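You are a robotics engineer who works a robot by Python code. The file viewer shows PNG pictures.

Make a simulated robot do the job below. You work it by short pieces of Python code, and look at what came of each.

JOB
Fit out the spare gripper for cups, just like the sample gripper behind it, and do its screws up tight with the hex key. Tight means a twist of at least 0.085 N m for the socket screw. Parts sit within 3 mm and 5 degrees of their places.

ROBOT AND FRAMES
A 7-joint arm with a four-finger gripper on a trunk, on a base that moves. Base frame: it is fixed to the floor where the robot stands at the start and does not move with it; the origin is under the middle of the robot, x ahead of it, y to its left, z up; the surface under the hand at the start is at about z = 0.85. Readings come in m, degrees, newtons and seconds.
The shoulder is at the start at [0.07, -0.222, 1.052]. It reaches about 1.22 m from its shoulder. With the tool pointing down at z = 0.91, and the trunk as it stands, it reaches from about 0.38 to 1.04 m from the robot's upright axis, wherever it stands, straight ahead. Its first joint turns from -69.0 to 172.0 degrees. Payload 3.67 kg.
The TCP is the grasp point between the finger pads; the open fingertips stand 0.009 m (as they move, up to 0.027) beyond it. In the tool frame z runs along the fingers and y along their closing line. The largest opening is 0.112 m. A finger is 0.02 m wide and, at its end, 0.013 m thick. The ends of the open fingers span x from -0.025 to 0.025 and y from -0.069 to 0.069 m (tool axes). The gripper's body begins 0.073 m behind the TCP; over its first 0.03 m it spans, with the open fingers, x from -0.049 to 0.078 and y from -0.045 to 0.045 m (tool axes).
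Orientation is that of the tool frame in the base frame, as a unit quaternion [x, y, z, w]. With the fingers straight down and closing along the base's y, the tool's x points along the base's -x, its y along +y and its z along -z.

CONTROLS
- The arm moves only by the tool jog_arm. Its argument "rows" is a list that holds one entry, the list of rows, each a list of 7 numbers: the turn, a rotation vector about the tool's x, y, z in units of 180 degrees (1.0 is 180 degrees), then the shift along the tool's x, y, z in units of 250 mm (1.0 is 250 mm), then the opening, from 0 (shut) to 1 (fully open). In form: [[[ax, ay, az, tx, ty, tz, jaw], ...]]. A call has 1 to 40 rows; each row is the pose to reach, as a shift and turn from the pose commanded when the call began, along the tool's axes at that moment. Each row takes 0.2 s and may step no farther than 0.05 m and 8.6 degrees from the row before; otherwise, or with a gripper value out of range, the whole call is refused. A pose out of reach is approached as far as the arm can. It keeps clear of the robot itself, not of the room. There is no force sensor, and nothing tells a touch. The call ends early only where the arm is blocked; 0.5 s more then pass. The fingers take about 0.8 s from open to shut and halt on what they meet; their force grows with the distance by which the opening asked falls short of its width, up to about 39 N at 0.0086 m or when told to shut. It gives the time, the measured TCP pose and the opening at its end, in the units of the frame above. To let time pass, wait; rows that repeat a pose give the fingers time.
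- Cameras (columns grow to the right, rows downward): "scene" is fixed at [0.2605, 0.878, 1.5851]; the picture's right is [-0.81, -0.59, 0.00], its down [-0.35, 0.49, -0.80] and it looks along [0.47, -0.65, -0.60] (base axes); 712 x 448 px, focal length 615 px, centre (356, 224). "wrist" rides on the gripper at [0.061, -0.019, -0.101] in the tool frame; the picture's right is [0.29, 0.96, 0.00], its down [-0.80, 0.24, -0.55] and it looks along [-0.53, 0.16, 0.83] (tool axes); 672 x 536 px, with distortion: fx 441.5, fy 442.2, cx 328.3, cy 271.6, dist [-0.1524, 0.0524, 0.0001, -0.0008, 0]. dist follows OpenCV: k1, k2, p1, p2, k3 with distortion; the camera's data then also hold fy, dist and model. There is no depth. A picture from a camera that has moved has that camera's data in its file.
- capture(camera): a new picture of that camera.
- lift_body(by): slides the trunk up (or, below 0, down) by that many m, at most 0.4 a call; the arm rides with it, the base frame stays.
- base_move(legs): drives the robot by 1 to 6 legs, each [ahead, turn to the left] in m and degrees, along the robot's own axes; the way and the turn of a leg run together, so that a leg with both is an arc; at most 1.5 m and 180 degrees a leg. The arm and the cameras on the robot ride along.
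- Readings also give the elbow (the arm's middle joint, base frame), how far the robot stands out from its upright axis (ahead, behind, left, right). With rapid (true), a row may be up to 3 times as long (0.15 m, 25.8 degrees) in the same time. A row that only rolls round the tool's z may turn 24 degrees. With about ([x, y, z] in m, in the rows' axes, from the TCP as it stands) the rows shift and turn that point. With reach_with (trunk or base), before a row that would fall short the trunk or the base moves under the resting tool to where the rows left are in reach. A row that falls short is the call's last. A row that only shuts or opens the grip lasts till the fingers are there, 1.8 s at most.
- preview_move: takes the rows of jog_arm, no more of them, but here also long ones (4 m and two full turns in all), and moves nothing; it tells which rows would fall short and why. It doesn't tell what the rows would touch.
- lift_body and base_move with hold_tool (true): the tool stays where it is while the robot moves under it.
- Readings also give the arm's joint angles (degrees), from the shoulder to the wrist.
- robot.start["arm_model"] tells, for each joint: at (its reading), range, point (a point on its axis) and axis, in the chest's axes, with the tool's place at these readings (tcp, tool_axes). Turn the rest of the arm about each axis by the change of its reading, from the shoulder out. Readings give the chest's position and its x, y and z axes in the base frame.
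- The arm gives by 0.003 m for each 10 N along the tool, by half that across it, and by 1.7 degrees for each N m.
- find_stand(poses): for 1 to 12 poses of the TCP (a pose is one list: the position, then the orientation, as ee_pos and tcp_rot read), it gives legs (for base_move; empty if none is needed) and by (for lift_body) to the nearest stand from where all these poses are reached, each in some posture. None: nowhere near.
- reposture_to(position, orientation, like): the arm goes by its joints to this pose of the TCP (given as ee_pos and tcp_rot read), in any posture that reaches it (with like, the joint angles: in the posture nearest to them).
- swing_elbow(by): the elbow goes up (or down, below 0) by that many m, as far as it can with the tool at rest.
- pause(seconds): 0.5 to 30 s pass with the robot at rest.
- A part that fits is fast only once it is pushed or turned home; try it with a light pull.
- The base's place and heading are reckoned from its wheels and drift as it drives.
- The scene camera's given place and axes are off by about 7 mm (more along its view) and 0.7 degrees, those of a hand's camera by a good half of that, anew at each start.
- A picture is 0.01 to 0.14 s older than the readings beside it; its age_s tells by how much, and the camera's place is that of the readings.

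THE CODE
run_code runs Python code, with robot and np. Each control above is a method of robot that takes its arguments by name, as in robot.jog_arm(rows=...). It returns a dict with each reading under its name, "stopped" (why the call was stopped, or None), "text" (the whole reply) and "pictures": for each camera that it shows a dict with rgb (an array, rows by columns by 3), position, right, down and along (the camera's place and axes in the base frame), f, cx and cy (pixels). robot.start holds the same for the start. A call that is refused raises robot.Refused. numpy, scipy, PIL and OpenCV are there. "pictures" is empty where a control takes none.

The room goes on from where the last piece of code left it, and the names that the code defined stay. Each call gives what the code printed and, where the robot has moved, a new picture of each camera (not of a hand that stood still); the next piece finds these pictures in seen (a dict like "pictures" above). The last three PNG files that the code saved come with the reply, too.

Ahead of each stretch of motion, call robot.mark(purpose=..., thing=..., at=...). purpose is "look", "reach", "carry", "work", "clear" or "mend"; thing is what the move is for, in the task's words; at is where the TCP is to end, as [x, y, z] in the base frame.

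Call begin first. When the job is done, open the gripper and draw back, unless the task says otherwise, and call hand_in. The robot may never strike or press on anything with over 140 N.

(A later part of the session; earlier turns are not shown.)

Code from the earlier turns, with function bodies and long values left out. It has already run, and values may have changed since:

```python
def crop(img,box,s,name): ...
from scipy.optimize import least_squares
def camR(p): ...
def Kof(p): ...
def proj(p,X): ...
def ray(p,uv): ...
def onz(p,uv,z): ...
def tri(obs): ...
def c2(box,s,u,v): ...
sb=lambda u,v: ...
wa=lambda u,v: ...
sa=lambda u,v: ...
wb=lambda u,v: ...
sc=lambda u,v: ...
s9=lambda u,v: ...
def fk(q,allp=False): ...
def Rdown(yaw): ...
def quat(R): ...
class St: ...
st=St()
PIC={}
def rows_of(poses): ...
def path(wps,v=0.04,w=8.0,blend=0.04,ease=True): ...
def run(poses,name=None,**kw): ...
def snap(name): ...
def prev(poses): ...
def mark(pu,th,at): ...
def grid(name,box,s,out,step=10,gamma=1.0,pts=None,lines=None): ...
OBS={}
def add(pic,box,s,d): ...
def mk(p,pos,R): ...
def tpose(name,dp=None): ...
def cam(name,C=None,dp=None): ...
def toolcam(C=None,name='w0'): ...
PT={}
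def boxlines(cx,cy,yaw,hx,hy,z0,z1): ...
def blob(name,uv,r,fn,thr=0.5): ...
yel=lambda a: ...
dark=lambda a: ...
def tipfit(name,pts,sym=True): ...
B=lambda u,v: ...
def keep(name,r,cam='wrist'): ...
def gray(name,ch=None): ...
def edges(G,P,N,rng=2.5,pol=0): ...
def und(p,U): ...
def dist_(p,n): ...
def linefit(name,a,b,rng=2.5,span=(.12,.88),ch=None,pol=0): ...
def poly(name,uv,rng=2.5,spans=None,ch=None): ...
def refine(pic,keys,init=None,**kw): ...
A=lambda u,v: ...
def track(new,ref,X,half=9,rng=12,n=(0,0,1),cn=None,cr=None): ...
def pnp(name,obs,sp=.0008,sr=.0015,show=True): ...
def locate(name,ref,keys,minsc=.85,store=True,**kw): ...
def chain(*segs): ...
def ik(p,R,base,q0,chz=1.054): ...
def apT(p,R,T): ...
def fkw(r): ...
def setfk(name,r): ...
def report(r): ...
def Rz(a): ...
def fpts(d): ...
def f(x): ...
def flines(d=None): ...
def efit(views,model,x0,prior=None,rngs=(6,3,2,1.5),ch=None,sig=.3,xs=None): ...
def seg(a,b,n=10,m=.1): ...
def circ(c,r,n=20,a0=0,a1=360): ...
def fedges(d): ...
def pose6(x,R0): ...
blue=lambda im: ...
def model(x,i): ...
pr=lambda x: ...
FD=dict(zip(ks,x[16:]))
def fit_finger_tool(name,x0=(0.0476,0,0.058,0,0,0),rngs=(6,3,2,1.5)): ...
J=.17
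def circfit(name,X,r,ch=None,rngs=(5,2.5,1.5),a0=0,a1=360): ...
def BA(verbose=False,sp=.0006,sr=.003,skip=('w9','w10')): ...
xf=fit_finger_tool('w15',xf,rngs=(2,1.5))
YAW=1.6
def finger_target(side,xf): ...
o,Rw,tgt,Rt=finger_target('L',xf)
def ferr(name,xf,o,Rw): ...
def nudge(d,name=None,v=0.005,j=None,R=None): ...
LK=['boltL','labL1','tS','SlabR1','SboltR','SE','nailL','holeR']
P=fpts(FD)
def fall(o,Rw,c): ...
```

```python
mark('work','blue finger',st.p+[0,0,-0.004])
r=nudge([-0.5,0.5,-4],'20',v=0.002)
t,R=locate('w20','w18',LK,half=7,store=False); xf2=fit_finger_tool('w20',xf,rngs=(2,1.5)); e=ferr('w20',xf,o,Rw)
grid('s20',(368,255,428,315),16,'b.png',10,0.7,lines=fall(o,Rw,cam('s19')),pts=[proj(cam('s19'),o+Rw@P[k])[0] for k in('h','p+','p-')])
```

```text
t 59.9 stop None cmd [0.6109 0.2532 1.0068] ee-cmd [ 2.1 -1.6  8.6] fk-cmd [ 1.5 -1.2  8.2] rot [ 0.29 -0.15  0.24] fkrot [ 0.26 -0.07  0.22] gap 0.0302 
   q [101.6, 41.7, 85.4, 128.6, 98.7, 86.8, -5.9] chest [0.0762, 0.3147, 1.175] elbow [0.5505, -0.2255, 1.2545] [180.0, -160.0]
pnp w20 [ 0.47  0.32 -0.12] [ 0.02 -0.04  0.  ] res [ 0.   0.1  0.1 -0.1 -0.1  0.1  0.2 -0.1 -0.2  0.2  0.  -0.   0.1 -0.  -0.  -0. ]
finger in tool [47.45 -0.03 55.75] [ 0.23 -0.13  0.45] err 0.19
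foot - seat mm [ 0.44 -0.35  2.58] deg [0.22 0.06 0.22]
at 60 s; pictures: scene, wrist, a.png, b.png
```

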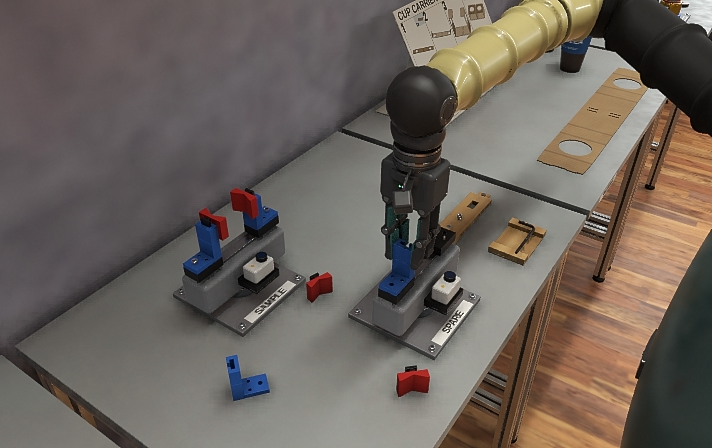

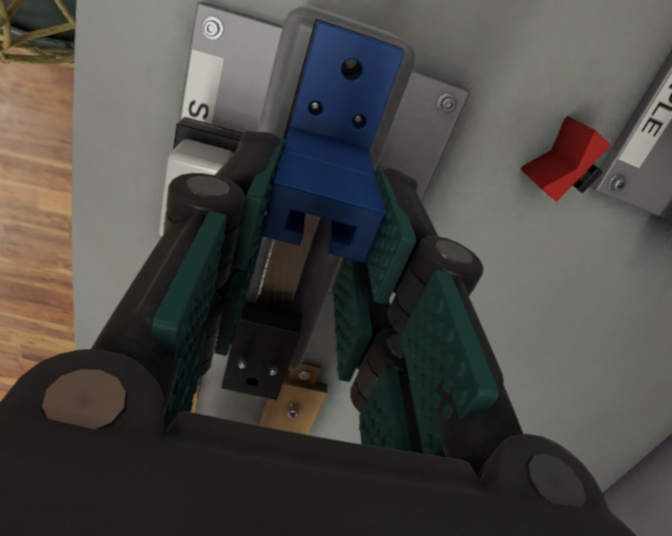

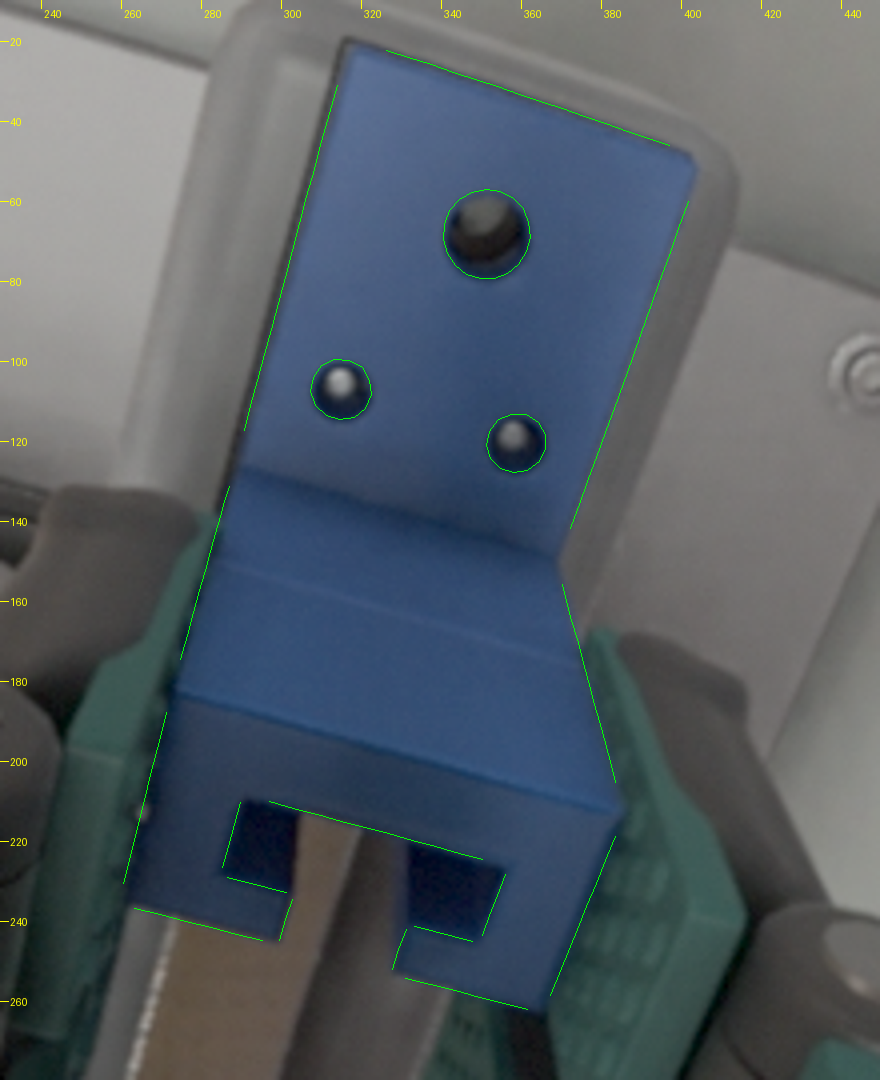

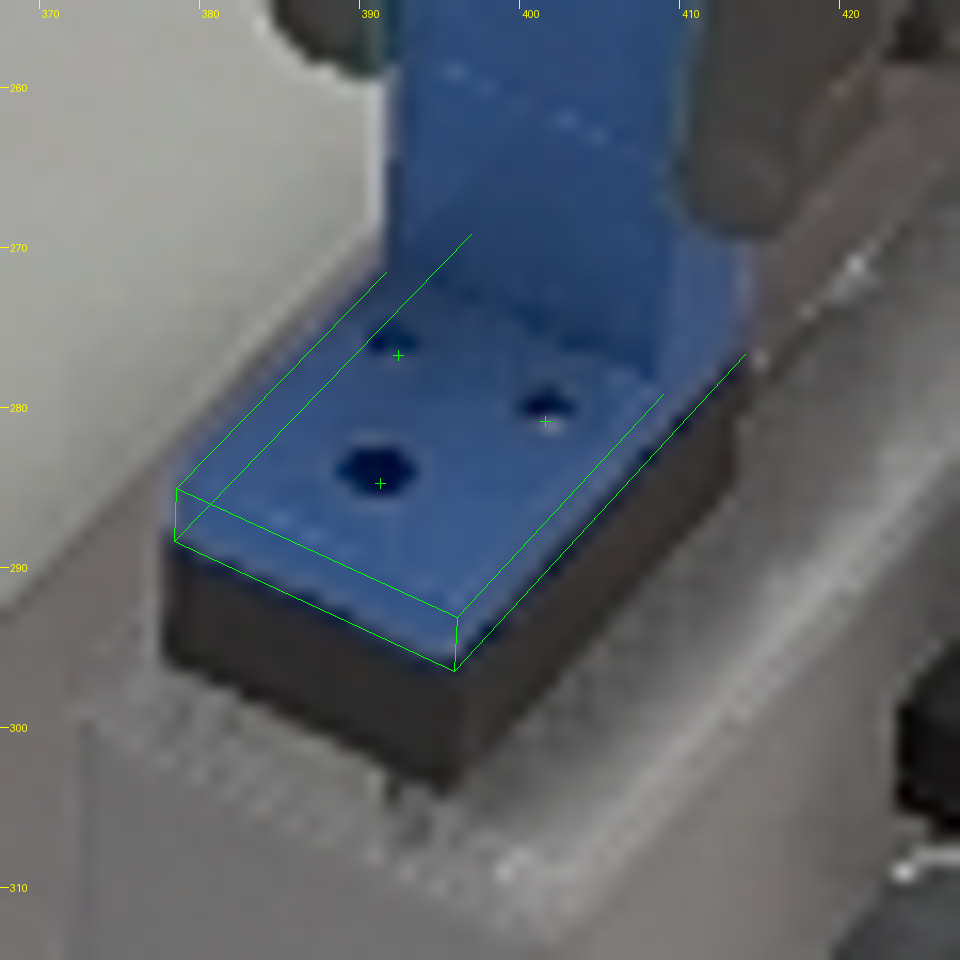

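```python
# averaged scene picture for lower noise
def avgpic(camera,name,n=8):
    ims=[robot.capture(camera=camera)['pictures'][camera]['rgb'].astype(float) for i in range(n)]
    PIC[name]['rgb']=np.clip(np.mean(ims,0).round(),0,255).astype(np.uint8)
avgpic('scene','s20')
# f1 on the table: thickness
def m1(x,i):
    d=dict(FD);d['hF']=x[4];P=fpts(d)
    L=[seg(P[a],P[b],10) for a,b in[('E+','E-'),('Eb+','Eb-')]]+[circ(P['h'],.0036,12)]
    if i==0: L+=[seg(P['E-'],P['B-']),seg(P['E+'],P['B+'])]
    else: L+=[seg(P['E-'],P['B-']),seg(P['Eb-'],P['Fb-'],14),seg(P['E+'],P['B+'])]
    return [x[:3]+l@Rz(x[3]).T+(x[5:8] if i else 0) for l in L]
x,e=efit([(cam('w6'),'w6'),(cam('s20'),'s20')],m1,[.7103,.4861,.8492,233,.0066,0,0,0],lambda x:np.r_[x[5:8]/.0005],rngs=(1.5,1.5),ch=lambda im:im[...,2]+im[...,1]); print('f1',x,e)
grid('w6',(520,380,620,480),8,'a.png',20,0.7,lines=[proj(cam('w6'),l) for l in m1(x,0)])
grid('s20',(220,350,280,410),14,'b.png',20,0.7,lines=[proj(cam('s20'),l) for l in m1(x,1)])
F1=x[:4].copy()
# heights at the near corners in the scene picture
c=cam('s20')
def height(xy,uv): 
    zs=np.linspace(.92,.98,601); U=proj(c,np.c_[np.tile(xy,(601,1)),zs]); return zs[np.argmin(np.abs(U[:,1]-uv[1]))]
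for nm,h in(('spare',np.array([.6109,.3001])),('sample',PT['Sscr'][:2])):
    out=[]
    for z0,dv,du,pol in((0.9415,.016,.011,1),(0.9565,.015,.011,-1)):
        # near long side edge (toward -x) and the end edge
        m=lambda x,i:[np.r_[h,0]+l@Rz(91.6).T for l in [seg((du,dv,x[0]),(-.04,dv,x[0]),20),seg((du,dv,x[0]),(du,-dv,x[0]),12)]]
        xx,e=efit([(c,'s20')],m,[z0],None,rngs=(2,1.5),ch=lambda im:im[...,2]); out.append(xx[0])
    print(nm,'carriage bottom, foot bottom',np.array(out),np.diff(out))
print('holes z spare',[height((o+Rw@P[k])[:2],blob('s20',uv,4,lambda a:-a[...,2]))for k,uv in(('h',(391,284)),)], 'carriage hole',height(o[:2],blob('s11',(391,288),4,dark)))
```

```text
f1 [  0.7104   0.4863   0.8484 233.0229   0.0071   0.0002  -0.0001   0.0001] 0.07187545500025999
spare carriage bottom, foot bottom [0.9409 0.9572] [0.0163]
sample carriage bottom, foot bottom [0.9404 0.9561] [0.0157]
holes z spare [np.float64(0.9644)] carriage hole 0.9563
at 60 s; pictures: a.png, b.png
```

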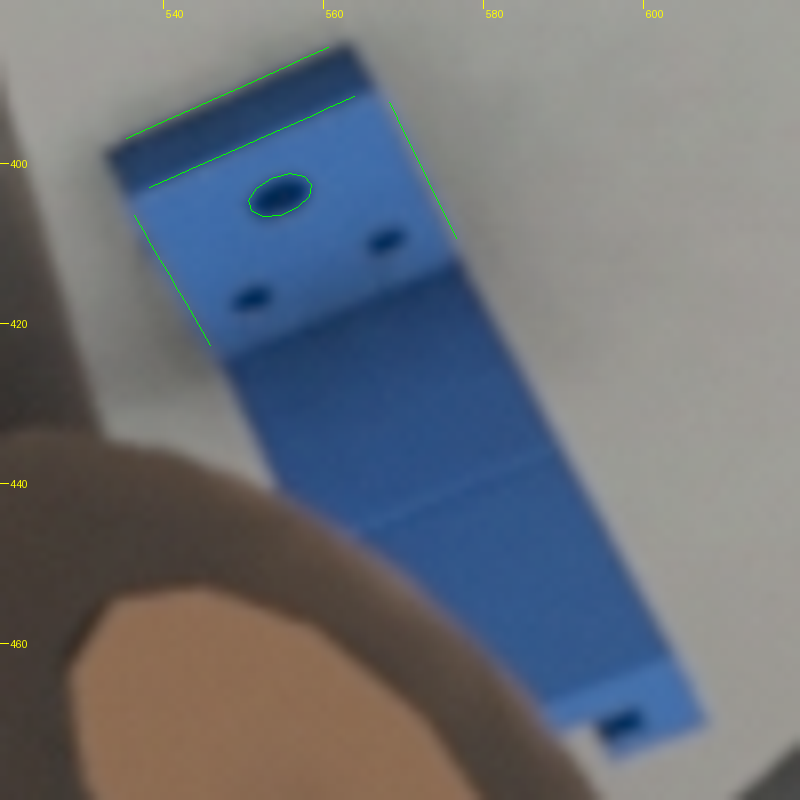

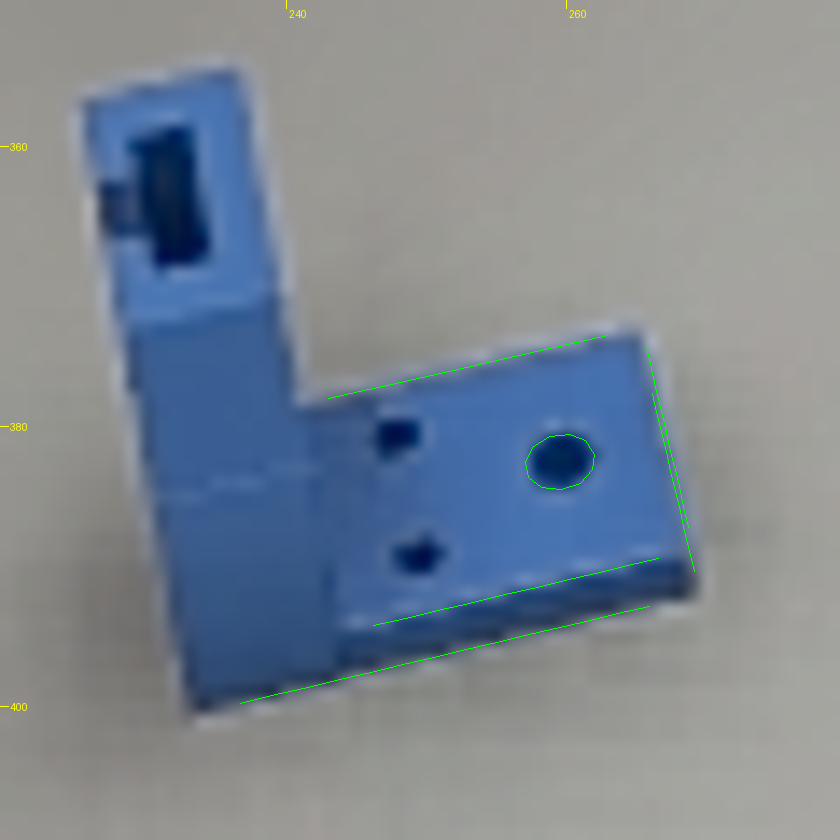

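```python
FD['hF']=.007
r=nudge([0.8,-0.8,9.7],'21',v=0.005)
t,R=locate('w21','w20',LK,half=7,store=False); e=ferr('w21',xf,o,Rw)
```

```text
t 60.8 stop None cmd [0.6117 0.2524 1.0165] ee-cmd [ 1.7 -1.   0.3] fk-cmd [ 1.  -0.4  0.7] rot [ 0.04 -0.07  0.24] fkrot [-0.09  0.02  0.41] gap 0.0302 
   q [101.7, 41.6, 86.0, 128.5, 99.2, 87.6, -6.0] chest [0.077, 0.3148, 1.1721] elbow [0.5505, -0.2241, 1.2531] [180.0, -160.0]
pnp w21 [ 0.33  0.62 -0.06] [ 0.09 -0.01 -0.07] res [-0.  -0.1  0.  -0.  -0.   0.  -0.   0.1  0.2 -0.1 -0.1  0.1  0.  -0.3  0.   0.1]
foot - seat mm [ 0.41 -0.38  4.63] deg [-0.06  0.18  0.34]
at 61 s; pictures: scene, wrist
```

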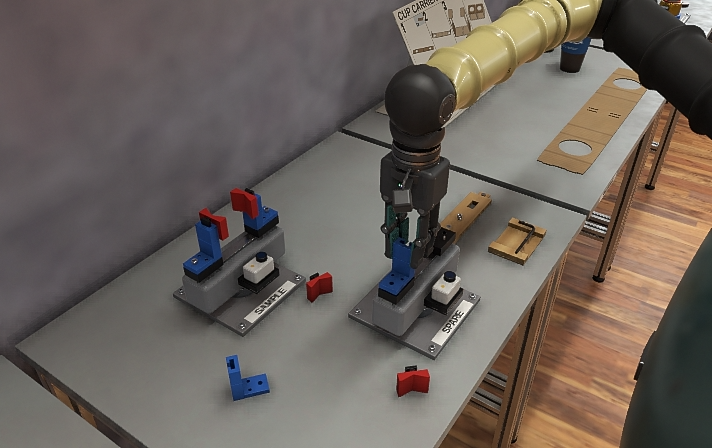

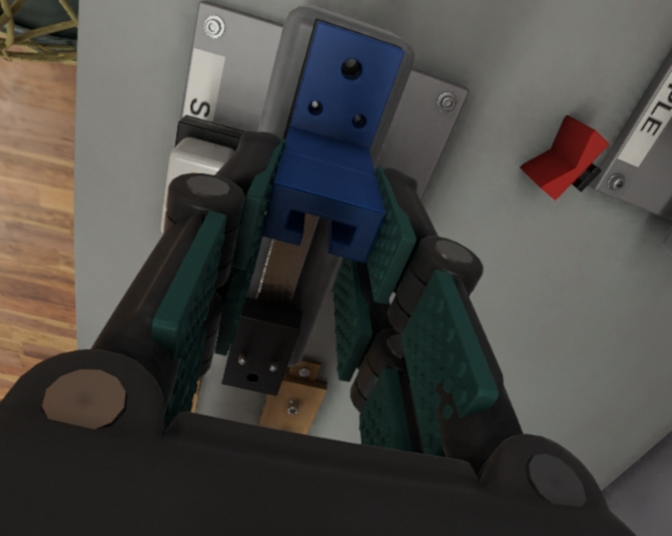

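```python
p=st.p+np.array([0,0,-0.0032]); Rc=st.R
mark('clear','blue finger',p+[0,0,0.05])
r=run(chain([(p,Rc,J),(p,Rc,.40)],lambda:path([(p+[0,0,0.03],Rc,.42)],v=.03,ease=False)),'22')
R1=Rdown(53); tp1=np.r_[F1[:2],0]+0.018*R1[:,0]
mark('reach','blue finger',tp1+[0,0,0.907])
r=run(path([(p+[0,0,0.065],Rc,.45),((0.70,0.46,1.04),Rdown(58),.48),(tp1+[0,0,0.955],R1,.48)]),'23')
grid('s23',(368,240,428,315),14,'b.png',10,0.7,lines=fall(o,Rw,cam('s19')),pts=[proj(cam('s19'),o+Rw@P[k])[0] for k in('h','p+','p-')])
grid('w23',(230,60,450,300),4.5,'a.png',20,0.6,lines=[proj(cam('w23'),F1[:3]+l@Rz(F1[3]).T) for l in flines()])
```

```text
t 62.3 stop None cmd [0.6117 0.2524 1.0433] ee-cmd [ 1.4 -0.4  1.6] fk-cmd [ 0.7 -1.1  1.4] rot [ 0.04 -0.07  0.24] fkrot [ 0.02 -0.1   0.3 ] gap 0.047 
   q [103.9, 41.7, 87.1, 128.0, 102.0, 88.6, -6.4] chest [0.0766, 0.3149, 1.1723] elbow [0.5483, -0.2262, 1.2729] [180.0, -160.0]
t 65.0 stop None cmd [0.7213 0.5007 0.955 ] ee-cmd [ 3.6  1.9 -0.1] fk-cmd [0.3 1.1 0.4] rot [0.06 0.06 0.18] fkrot [ 0.02 -0.03  0.26] gap 0.0536 
   q [98.3, 10.9, 80.6, 98.2, 97.0, 81.1, 32.8] chest [0.0753, 0.3145, 1.1775] elbow [0.6596, 0.0278, 1.2467] [140.0, -200.0]
at 65 s; pictures: scene, wrist, b.png, a.png
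```

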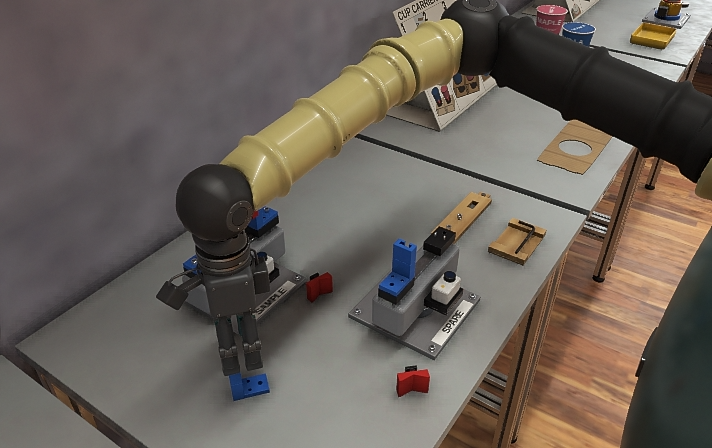

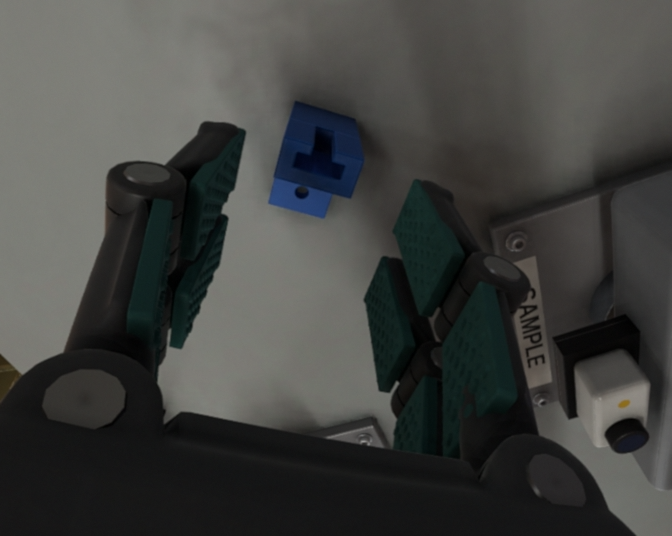

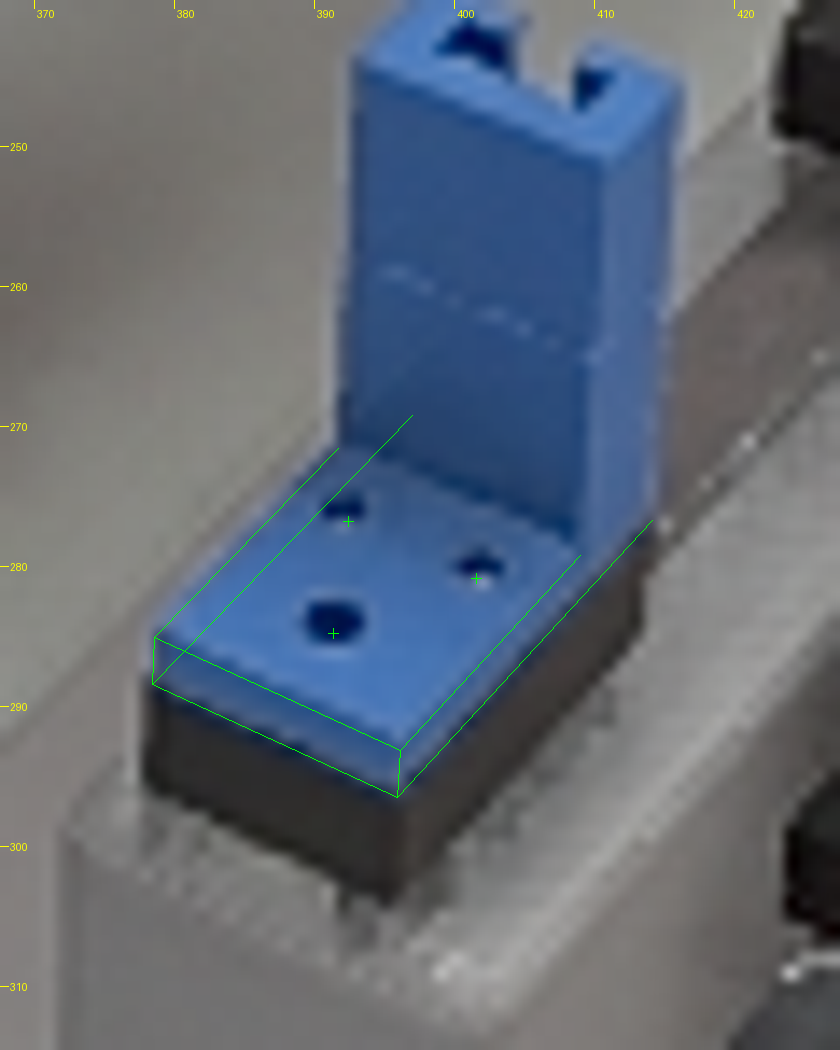

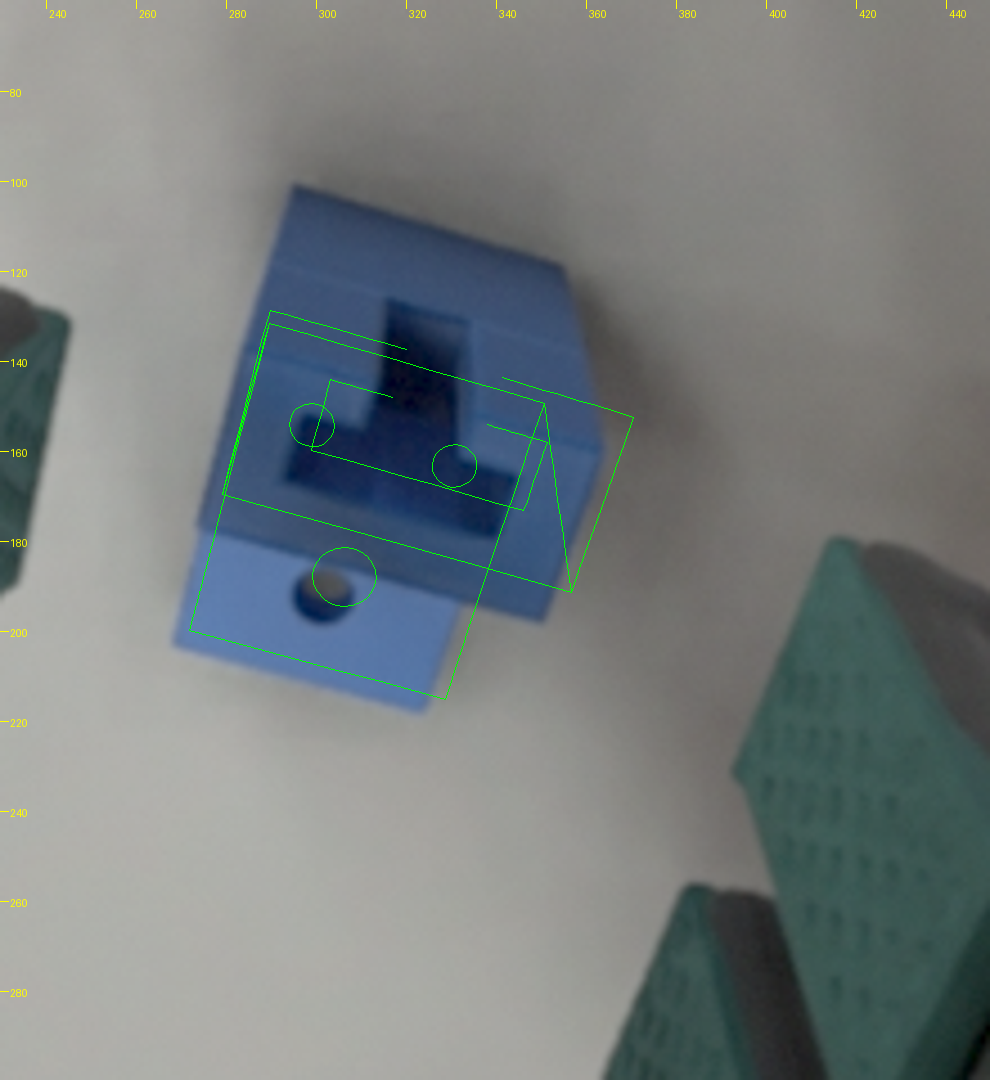

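```python
add('w23',(230,60),4.5,dict(f1h=(324,595)))
OBS['Sled']['w23']=blob('w23',(624,404),8,yel)
grid('w23',(485,215,672,470),4,'a.png',20,0.6,pts=[proj(cam('w23'),PT[k])[0] for k in('SboltL','SboltR','Sled','Slens','SlabL0','SlabL1','SlabR1','SlabR0')])
for k,ref in(('SboltL','w11'),('SlabL1','w11'),('SlabR1','w16'),('SboltR','w16')):
    u,sc_=track('w23',ref,PT[k],half=7); print(k,u,sc_,u-proj(cam('w23'),PT[k])[0])
    if sc_>.85: OBS[k]['w23']=u
for k in('boltL','labL1','tS','SlabR1','SboltR','nailL'):
    u,sc_=track('w17','w16',PT[k],half=7,rng=3); 
    if sc_>.9: OBS[k]['w17']=u
grid('w17',(215,290,335,400),9,'b.png',20,0.5,pts=[proj(cam('w17'),PT[k])[0] for k in('holeR','pinR0','pinR1','carRi1')])
BA(['f1h','Sled','SboltL'])
```

```text
SboltL [513.7465 247.8571] 0.5472375154495239 [-7.1133  7.4995]
SlabL1 [534.6019 254.391 ] 0.9796501994132996 [-4.6417  1.0436]
SlabR1 [552.6313 381.0188] 0.9787465929985046 [-2.2951 -0.773 ]
SboltR [541.5443 401.9305] 0.469248503446579 [-3.9335  3.0939]
mount [  66.3899  -13.6539 -106.2075] [0.1436 0.2636 0.2546] scene [ 0.0016 -0.0073 -0.0148] [-0.5088 -0.0112  0.1754] T [-5.0519  0.9459  0.2262] [-0.0491 -0.0107  0.0757] g [ 0.1105 -0.1521  0.3438  0.0456] rms 0.5363143785652668 tool res 0.6
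w0 [-0.1  0.2  0.2] [-0.06 -0.1   0.13]; w1 [ 0.  -0.3 -0.2] [-0.09  0.07  0.11]; w2 [-0.2 -0.4 -0.3] [-0.03  0.03  0.03]; w3 [-0.1  0.2 -0.2] [-0.09  0.16 -0.08]; w4 [ 0.2  0.3 -0.1] [-0.05 -0.04 -0.02]; w6 [-0.8  0.3 -0.4] [-0.03  0.04  0.1 ]; w7 [0.  0.5 0.1] [0.07 0.   0.01]; w8 [ 0.5 -0.4  1. ] [0.05 0.03 0.04]; w11 [ 0.5 -0.5  0.2] [-0.06 -0.15 -0.13]; w12 [-0.3  0.2 -0.3] [ 0.07  0.11 -0.03]; w13 [-0.7  0.3 -0.1] [ 0.04  0.08 -0.01]; w16 [ 0.1 -0.3  0.2] [-0.13 -0.07 -0.13]; w17 [ 0.1 -0.5  0.1] [-0.12 -0.01 -0.02]; w23 [0.9 0.3 0.2] [-0.01 -0.12 -0.04]
SboltL [0.8073 0.4219 0.8616] {'w0': (0.1, 0.1), 'w2': (-0.1, 0.2), 's0': (-0.2, -0.2), 'w11': (0.1, -0.4), 'w12': (-0.1, 0.0)}
Sled [0.8277 0.3668 0.936 ] {'w0': (0.1, -0.2), 's0': (0.3, 0.1), 'w11': (0.0, 0.3), 'w12': (0.0, -0.2), 'w23': (0.1, 0.0)}
f1h [0.7093 0.4856 0.8571] {'w0': (0.1, -0.1), 's0': (0.4, -0.1), 'w6': (0.2, 0.1), 'w11': (-0.2, 0.0), 'w12': (0.0, -0.0), 'w23': (0.0, -0.1)}
at 65 s; pictures: a.png, b.png
```

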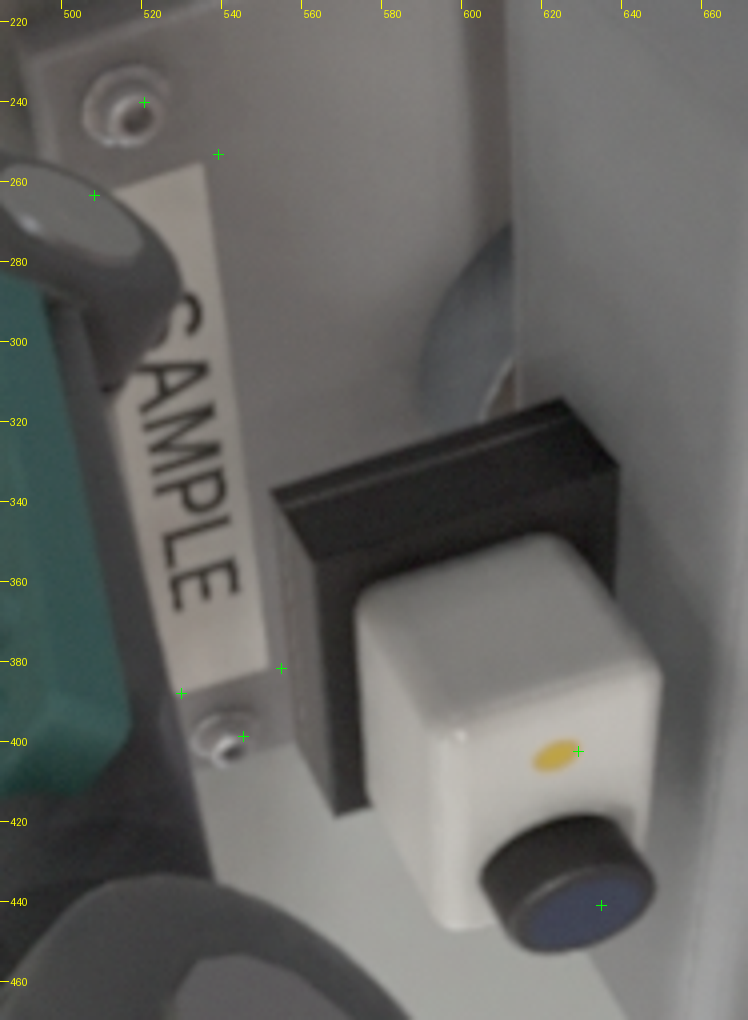

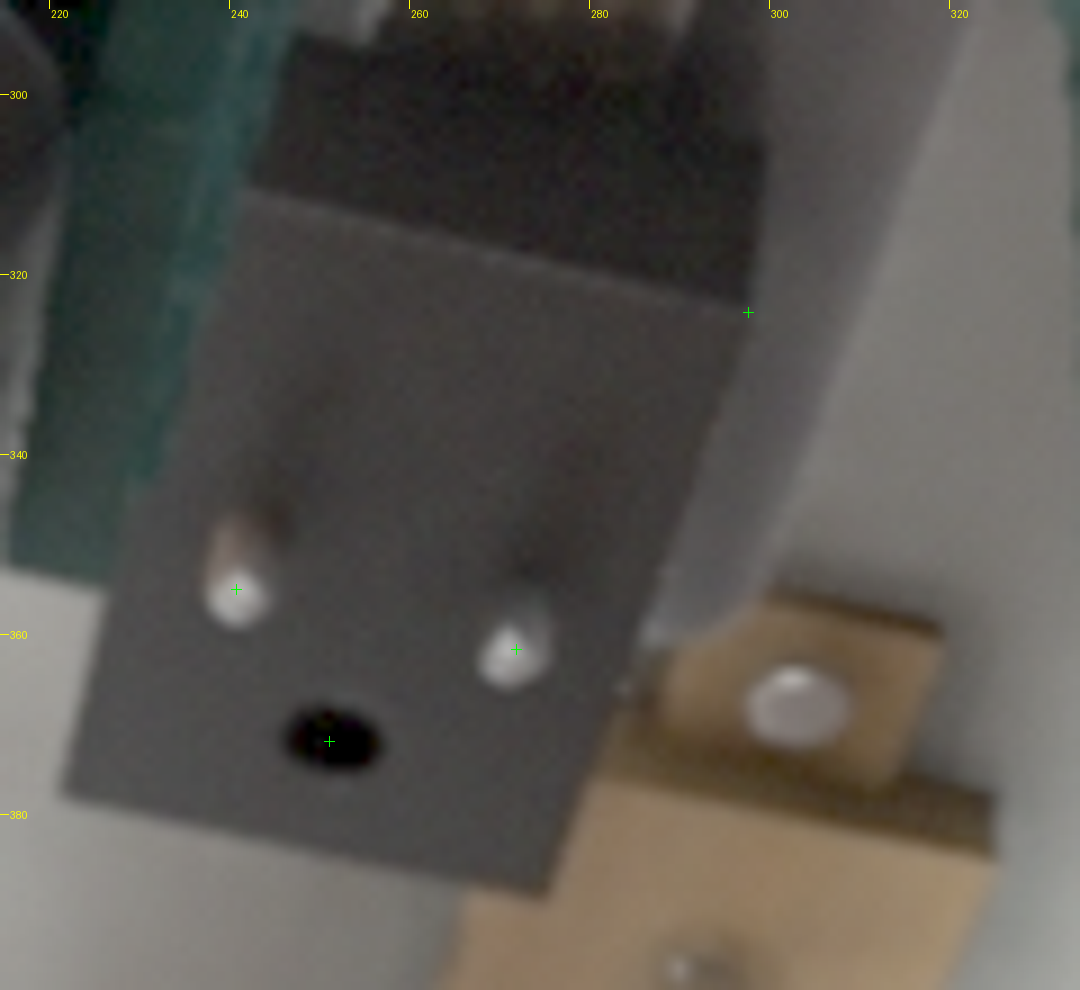

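```python
add('w17',(215,290),9,dict(pinR0=(238,598),pinR1=(508,660),carRi1=(752,312),carRo1=(547,900)))
OBS['holeR']['w17']=blob('w17',(251.5,371.7),9,dark)
FD.update(W=.015,uE=.011,uB=-.025,uF=-.041,hF=.007,H=.0585,sw=.009,s0=-.031,s1=-.037,nw=.004,pu=-.016,pv=.008)
def fedges2(d,foot=True,vert=True):
    P=fpts(d); E=[('Fb+','Fb-',16),('TB+','TB-',16),('TB+','TF+',8),('TB-','TF-',8),('S0+','S0-',10),('S0+','S1+',4),('S0-','S1-',4),('S1+','N1+',4),('S1-','N1-',4),('N1+','NF+',3),('N1-','NF-',3)]
    if vert: E+=[('Fb+','TF+',12),('Fb-','TF-',12)]
    L=[seg(P[a],P[b],n) for a,b,n in E]
    if foot: L+=[seg(P['E+'],P['E-'],14),seg(P['E+'],P['E+']-[.012,0,0],6),seg(P['E-'],P['E-']-[.012,0,0],6),circ(P['h'],d['rh'],12,-90,90)]
    return L
bl2=lambda im:im[...,0]*.7+.5*im[...,2]
def m(x,i):
    d=dict(FD); d['H']=x[4]; return [x[:3]+l@Rz(x[3]).T for l in fedges2(d)]
x,e=efit([(cam('w23'),'w23')],m,np.r_[PT['f1h'][:2],.850,233,.0585],lambda x:np.array([(x[2]-.85)/.001]),rngs=(3,2,1.5),ch=bl2); print(x,e)
grid('w23',(250,80,390,230),7,'a.png',20,0.6,lines=[proj(cam('w23'),l) for l in m(x,0)])
F1=x[:4].copy(); FD['H']=x[4]
R1=Rdown(F1[3]-180); tp1=np.r_[F1[:2],0]+0.018*R1[:,0]; print(tp1,tpose('w23')[0]-st.p)
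r=run(path([(tp1+[-0.0005,-0.0005,0.907],R1,.38)],v=0.02),'24')
RT1=np.diag([-1.,1,-1])
def fit_finger_tool2(name,x0=(-0.018,0,0.057,0,0,0),rngs=(6,3,2,1.5),foot=False,vert=True):
    L0=fedges2(FD,foot,vert); m=lambda x,i:[x[:3]+l@pose6(x,RT1).T for l in L0]
    x,e=efit([(toolcam(),name)],m,x0,lambda x:x[3:6]/np.array([.003,.003,.05]),rngs=rngs,ch=bl2)
    print('finger in tool',(x[:3]*1e3).round(2),np.degrees(x[3:]).round(2),'err',round(e,2))
    grid(name,(230,100,420,290),5,'b.png',20,0.6,lines=[proj(toolcam(),l) for l in m(x,0)]); return x
xg=fit_finger_tool2('w24')
```

```text
[  0.7089   0.4853   0.8489 232.7324   0.0598] 0.10159843521303054
[0.7198 0.4996 0.    ] [0.0014 0.0008 0.0007]
t 66.5 stop None cmd [0.7193 0.4991 0.907 ] ee-cmd [ 2.  -1.   1.6] fk-cmd [ 0.2 -2.1  1. ] rot [0.11 0.19 0.06] fkrot [-0.02  0.17 -0.07] gap 0.0417 
   q [95.9, 10.9, 78.0, 98.5, 94.4, 78.4, 33.8] chest [0.0753, 0.3145, 1.1775] elbow [0.6594, 0.0294, 1.2246] [140.0, -200.0]
finger in tool [-16.51   0.1   60.66] [-0.69  1.89 -0.26] err 0.13
at 67 s; pictures: scene, wrist, a.png, b.png
```

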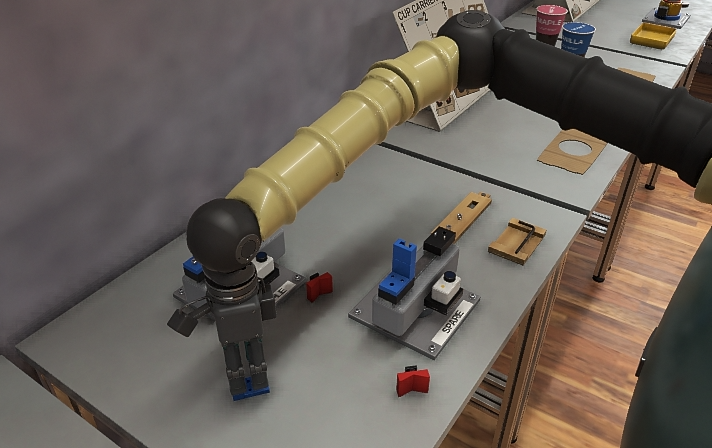

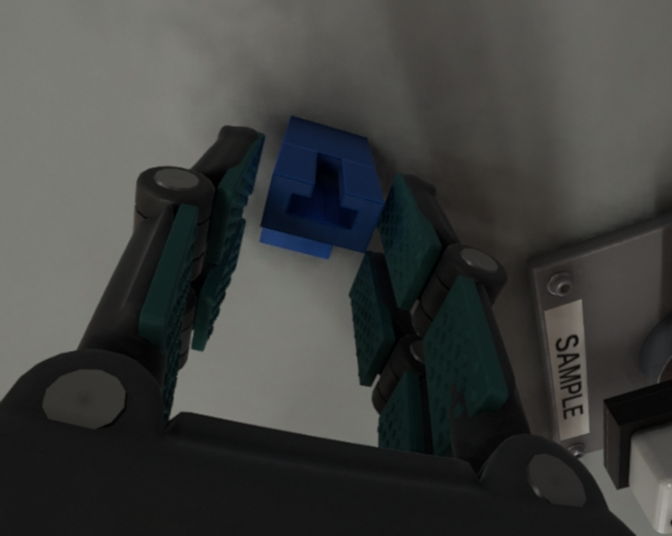

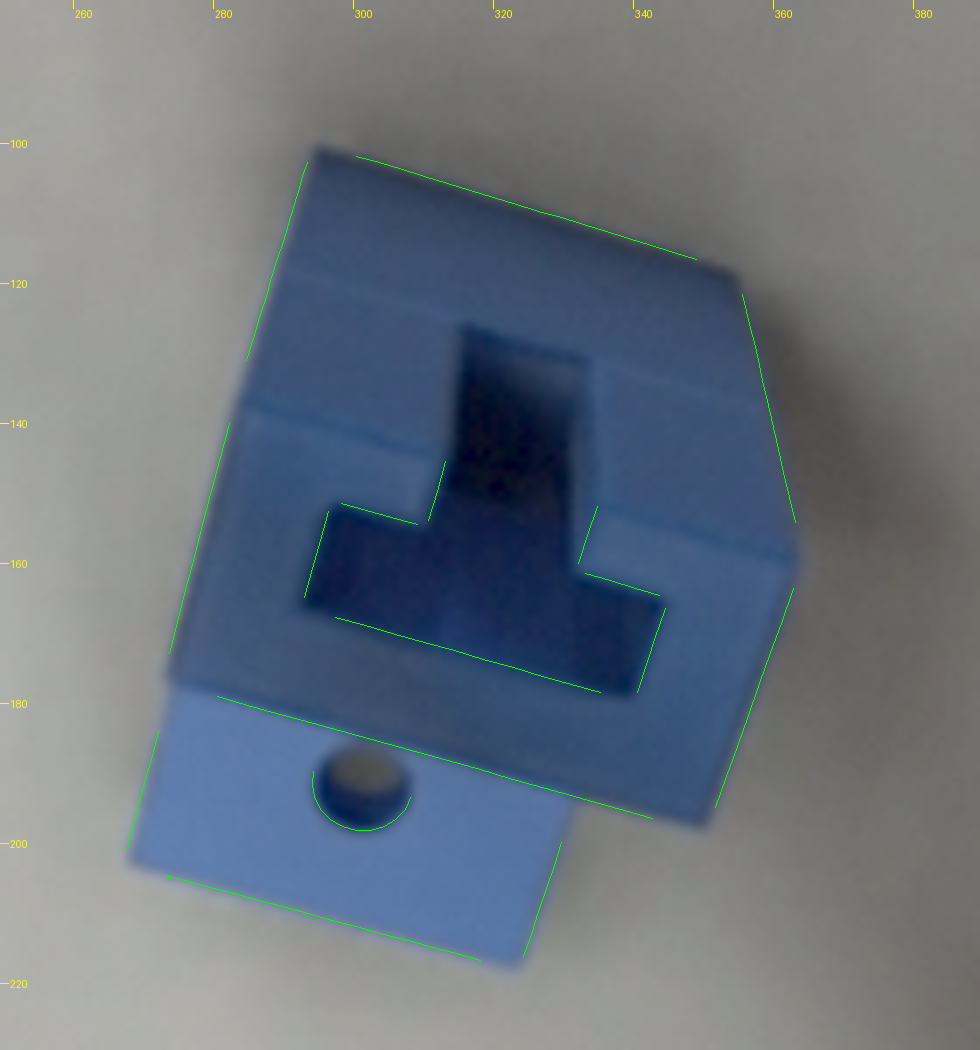

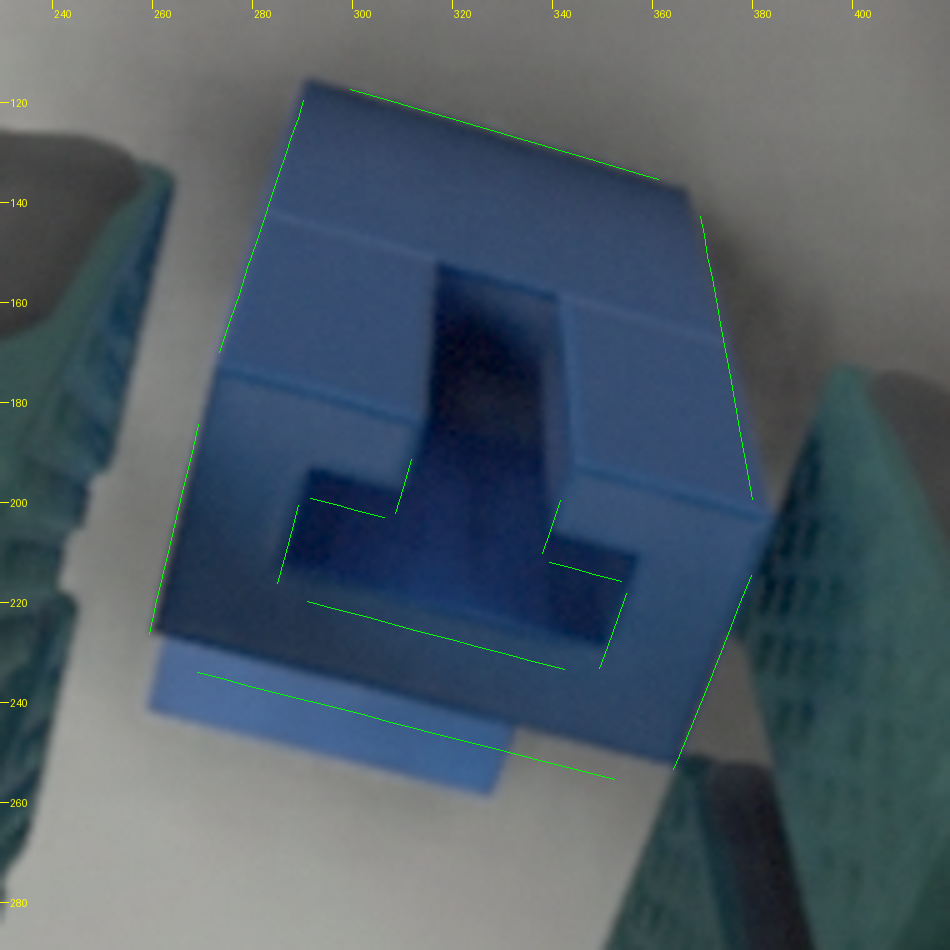

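```python
FD['H']=.060
r=run([(st.p,st.R,J)],'25')
def fedges2(d,foot=True,vert=True):
    P=fpts(d); E=[('Fb+','Fb-',16),('TB+','TB-',16),('TB+','TF+',8),('TB-','TF-',8),('S0+','S0-',10),('S0+','S1+',4),('S0-','S1-',4),('S1+','N1+',4),('S1-','N1-',4)]
    if vert: E+=[('Fb+','TF+',12),('Fb-','TF-',12)]
    L=[seg(P[a],P[b],n) for a,b,n in E]
    if foot: L+=[seg(P['E+'],P['E-'],14),seg(P['E+'],P['E+']-[.005,0,0],4),seg(P['E-'],P['E-']-[.005,0,0],4)]
    return L
P=fpts(FD); ob={'Fb-':(307,79),'Fb+':(688,190),'TB-':(152,632),'TB+':(676,766),'E-':(147,711),'E+':(492,798)}
tc=toolcam()
if proj(tc,np.array([-.018,0,.057])+RT1@P['Fb+'])[0,0]<330: ob={k[:-1]+('+' if k[-1]=='-' else '-'):v for k,v in ob.items()}
s=least_squares(lambda x:np.r_[np.concatenate([proj(tc,x[:3]+pose6(x,RT1)@P[k])[0]-c2((230,100),5,*v) for k,v in ob.items()]),x[3:5]/.01],[-.018,0,.057,0,0,0],x_scale=1e-3); print(s.x,s.fun.round(1))
xg=fit_finger_tool2('w24',s.x,rngs=(2,1.5),foot=True)
xg=fit_finger_tool2('w25',xg*[1,0,1,1,1,1],rngs=(3,2,1.5),foot=True)
```

```text
t 67.1 stop None cmd [0.7193 0.4991 0.907 ] ee-cmd [ 1.5 -1.   1.7] fk-cmd [-0.2 -1.8  1.9] rot [0.16 0.09 0.06] fkrot [-0.02  0.09 -0.07] gap 0.0302 
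   q [96.0, 10.9, 78.0, 98.6, 94.4, 78.4, 33.9] chest [0.0754, 0.3146, 1.1775] elbow [0.6594, 0.0294, 1.2246] [140.0, -200.0]
[-0.0169 -0.0005  0.0599 -0.0018 -0.0031  0.0008] [-0.3 -0.1 -0.1  0.2  0.  -0.1  0.1  0.2 -0.1 -0.3  0.3 -0.1 -0.2 -0.3]
finger in tool [-16.62  -0.65  59.46] [-0.14 -0.07  0.07] err 0.13
finger in tool [-16.45   0.16  59.38] [-0.24 -0.16 -0.02] err 0.1
at 67 s; pictures: scene, wrist, b.png
```

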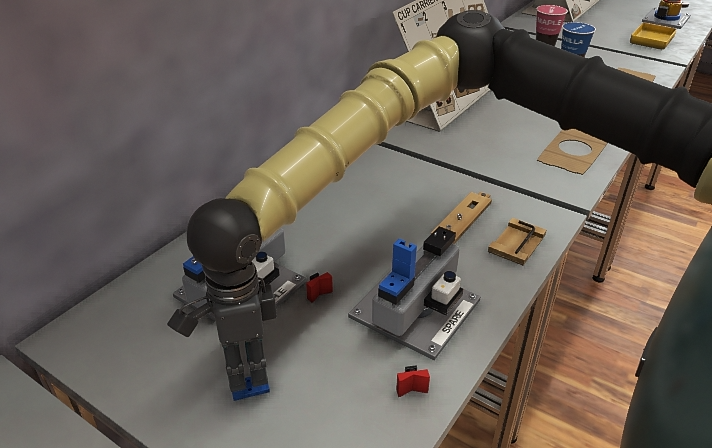

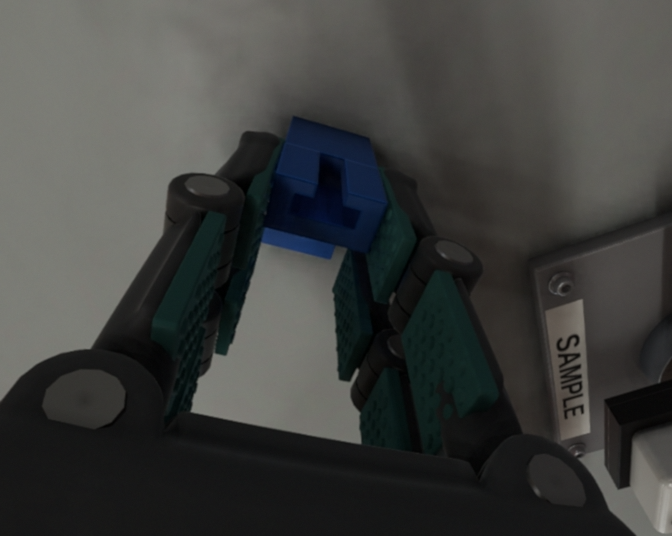

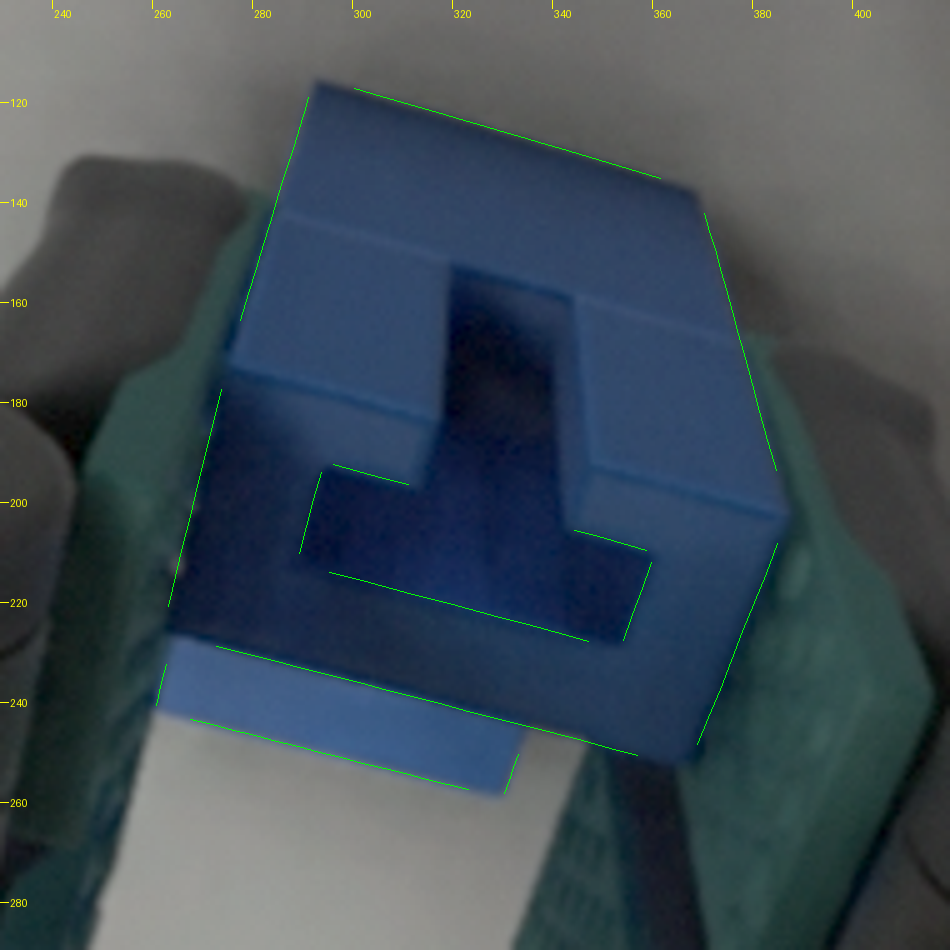

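```python
BA(['holeR','pinR0','pinR1','carRi1','carRo1','holeL','pinL0','pinL1'])
xg=fit_finger_tool2('w25',xg,rngs=(1.5,),foot=True)
def finger_target(side,xf,RT):
    pm=(PT['pin%s0'%side]+PT['pin%s1'%side])/2; Rw=Rz((90 if side=='L' else 270)+YAW); z=PT['hole'+side][2]
    o=np.r_[pm[:2],z]-Rw@np.array([-0.016,0,0]); o=(o+PT['hole'+side])/2
    Rt=Rw@pose6(xf*[1,1,1,0,0,1],RT).T
    return o,Rw,o-Rt@xf[:3],Rt
oL,RwL=o,Rw
oR,RwR,tgt,Rt=finger_target('R',xg,RT1); print(oR,tgt)
mark('carry','blue finger',tgt)
p=st.p.copy()
ps=path([(p+[0,0,0.06],st.R,J),((0.71,0.33,1.06),Rdown(75),J),((0.67,0.18,1.06),Rt,J),(tgt+[0.004,0.001,0.028],Rt,J)])
r=run(chain(ps,lambda:path([(tgt+[0,0,0.018],Rt,J),(tgt+[0,0,0.009],Rt,J)],v=.01,ease=False)),'26')
grid('w26',(130,0,480,300),3.5,'a.png',20,0.6,pts=[proj(cam('w26'),PT[k])[0] for k in('carRi1','boltR','led2','tE','tR','labR1','skR0')])
```

```text
mount [  66.3924  -13.6574 -106.202 ] [0.1424 0.2617 0.2539] scene [ 0.0015 -0.0074 -0.0145] [-0.5003 -0.0077  0.1828] T [-5.0624  0.9688  0.199 ] [-0.0488 -0.0156  0.0742] g [ 0.1103 -0.1521  0.3429  0.0464] rms 0.5350880113533826 tool res 0.6
w0 [-0.1  0.2  0.2] [-0.06 -0.1   0.13]; w1 [ 0.  -0.3 -0.2] [-0.09  0.07  0.11]; w2 [-0.2 -0.4 -0.3] [-0.03  0.03  0.02]; w3 [-0.1  0.2 -0.2] [-0.09  0.16 -0.09]; w4 [ 0.2  0.3 -0.1] [-0.05 -0.04 -0.02]; w6 [-0.7  0.3 -0.5] [-0.03  0.04  0.1 ]; w7 [0.  0.5 0.1] [0.07 0.   0.01]; w8 [ 0.5 -0.4  1. ] [0.05 0.03 0.04]; w11 [ 0.5 -0.5  0.2] [-0.06 -0.15 -0.13]; w12 [-0.3  0.1 -0.3] [ 0.07  0.11 -0.03]; w13 [-0.6  0.3 -0.1] [ 0.04  0.08 -0.01]; w16 [ 0.1 -0.3  0.2] [-0.13 -0.07 -0.13]; w17 [ 0.1 -0.4  0. ] [-0.14 -0.01 -0.01]; w23 [0.9 0.3 0.2] [-0.01 -0.11 -0.05]
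holeR [0.6146 0.1359 0.9571] {'w1': (-0.2, -0.2), 's0': (0.1, 0.0), 'w6': (0.2, 0.1), 'w17': (0.0, 0.1)}
holeL [0.6104 0.3001 0.9569] {'w1': (-0.0, -0.0), 'w0': (0.2, 0.2), 's0': (0.0, 0.2), 'w16': (-0.1, 0.1)}
pinR0 [0.6061 0.1517 0.9625] {'w1': (-0.1, 0.2), 's0': (0.1, -0.1), 'w17': (-0.1, -0.2)}
pinR1 [0.6222 0.1521 0.9627] {'w1': (0.0, 0.0), 's0': (0.3, -0.3), 'w17': (0.1, -0.1)}
pinL0 [0.6027 0.2837 0.9622] {'w1': (-0.1, -0.0), 'w0': (0.3, 0.0), 's0': (-0.1, -0.1), 'w16': (-0.1, 0.0)}
pinL1 [0.6188 0.2842 0.9623] {'w1': (0.1, -0.1), 'w0': (0.1, -0.0), 's0': (0.2, -0.3), 'w16': (0.1, 0.1)}
carRi1 [0.6293 0.1772 0.9567] {'w1': (0.0, -0.1), 'w0': (0.0, 0.1), 'w17': (0.0, 0.1)}
carRo1 [0.6309 0.1258 0.9568] {'w1': (0.1, -0.1), 'w17': (0.1, 0.1)}
finger in tool [-16.46   0.16  59.39] [-0.24 -0.16 -0.02] err 0.09
[0.6146 0.1359 0.9571] [0.614  0.1523 1.0165]
t 70.7 stop None cmd [0.614  0.1523 1.0255] ee-cmd [ 0.9 -0.1 -0.5] fk-cmd [ 1.5 -1.1 -0.5] rot [-0.29 -0.1   0.11] fkrot [-0.27 -0.02  0.12] gap 0.0302 
   q [104.0, 54.0, 84.1, 130.9, 99.7, 89.0, -15.4] chest [0.0769, 0.3153, 1.1729] elbow [0.4699, -0.3058, 1.251] [190.0, -150.0]
at 71 s; pictures: scene, wrist, b.png, a.png
```

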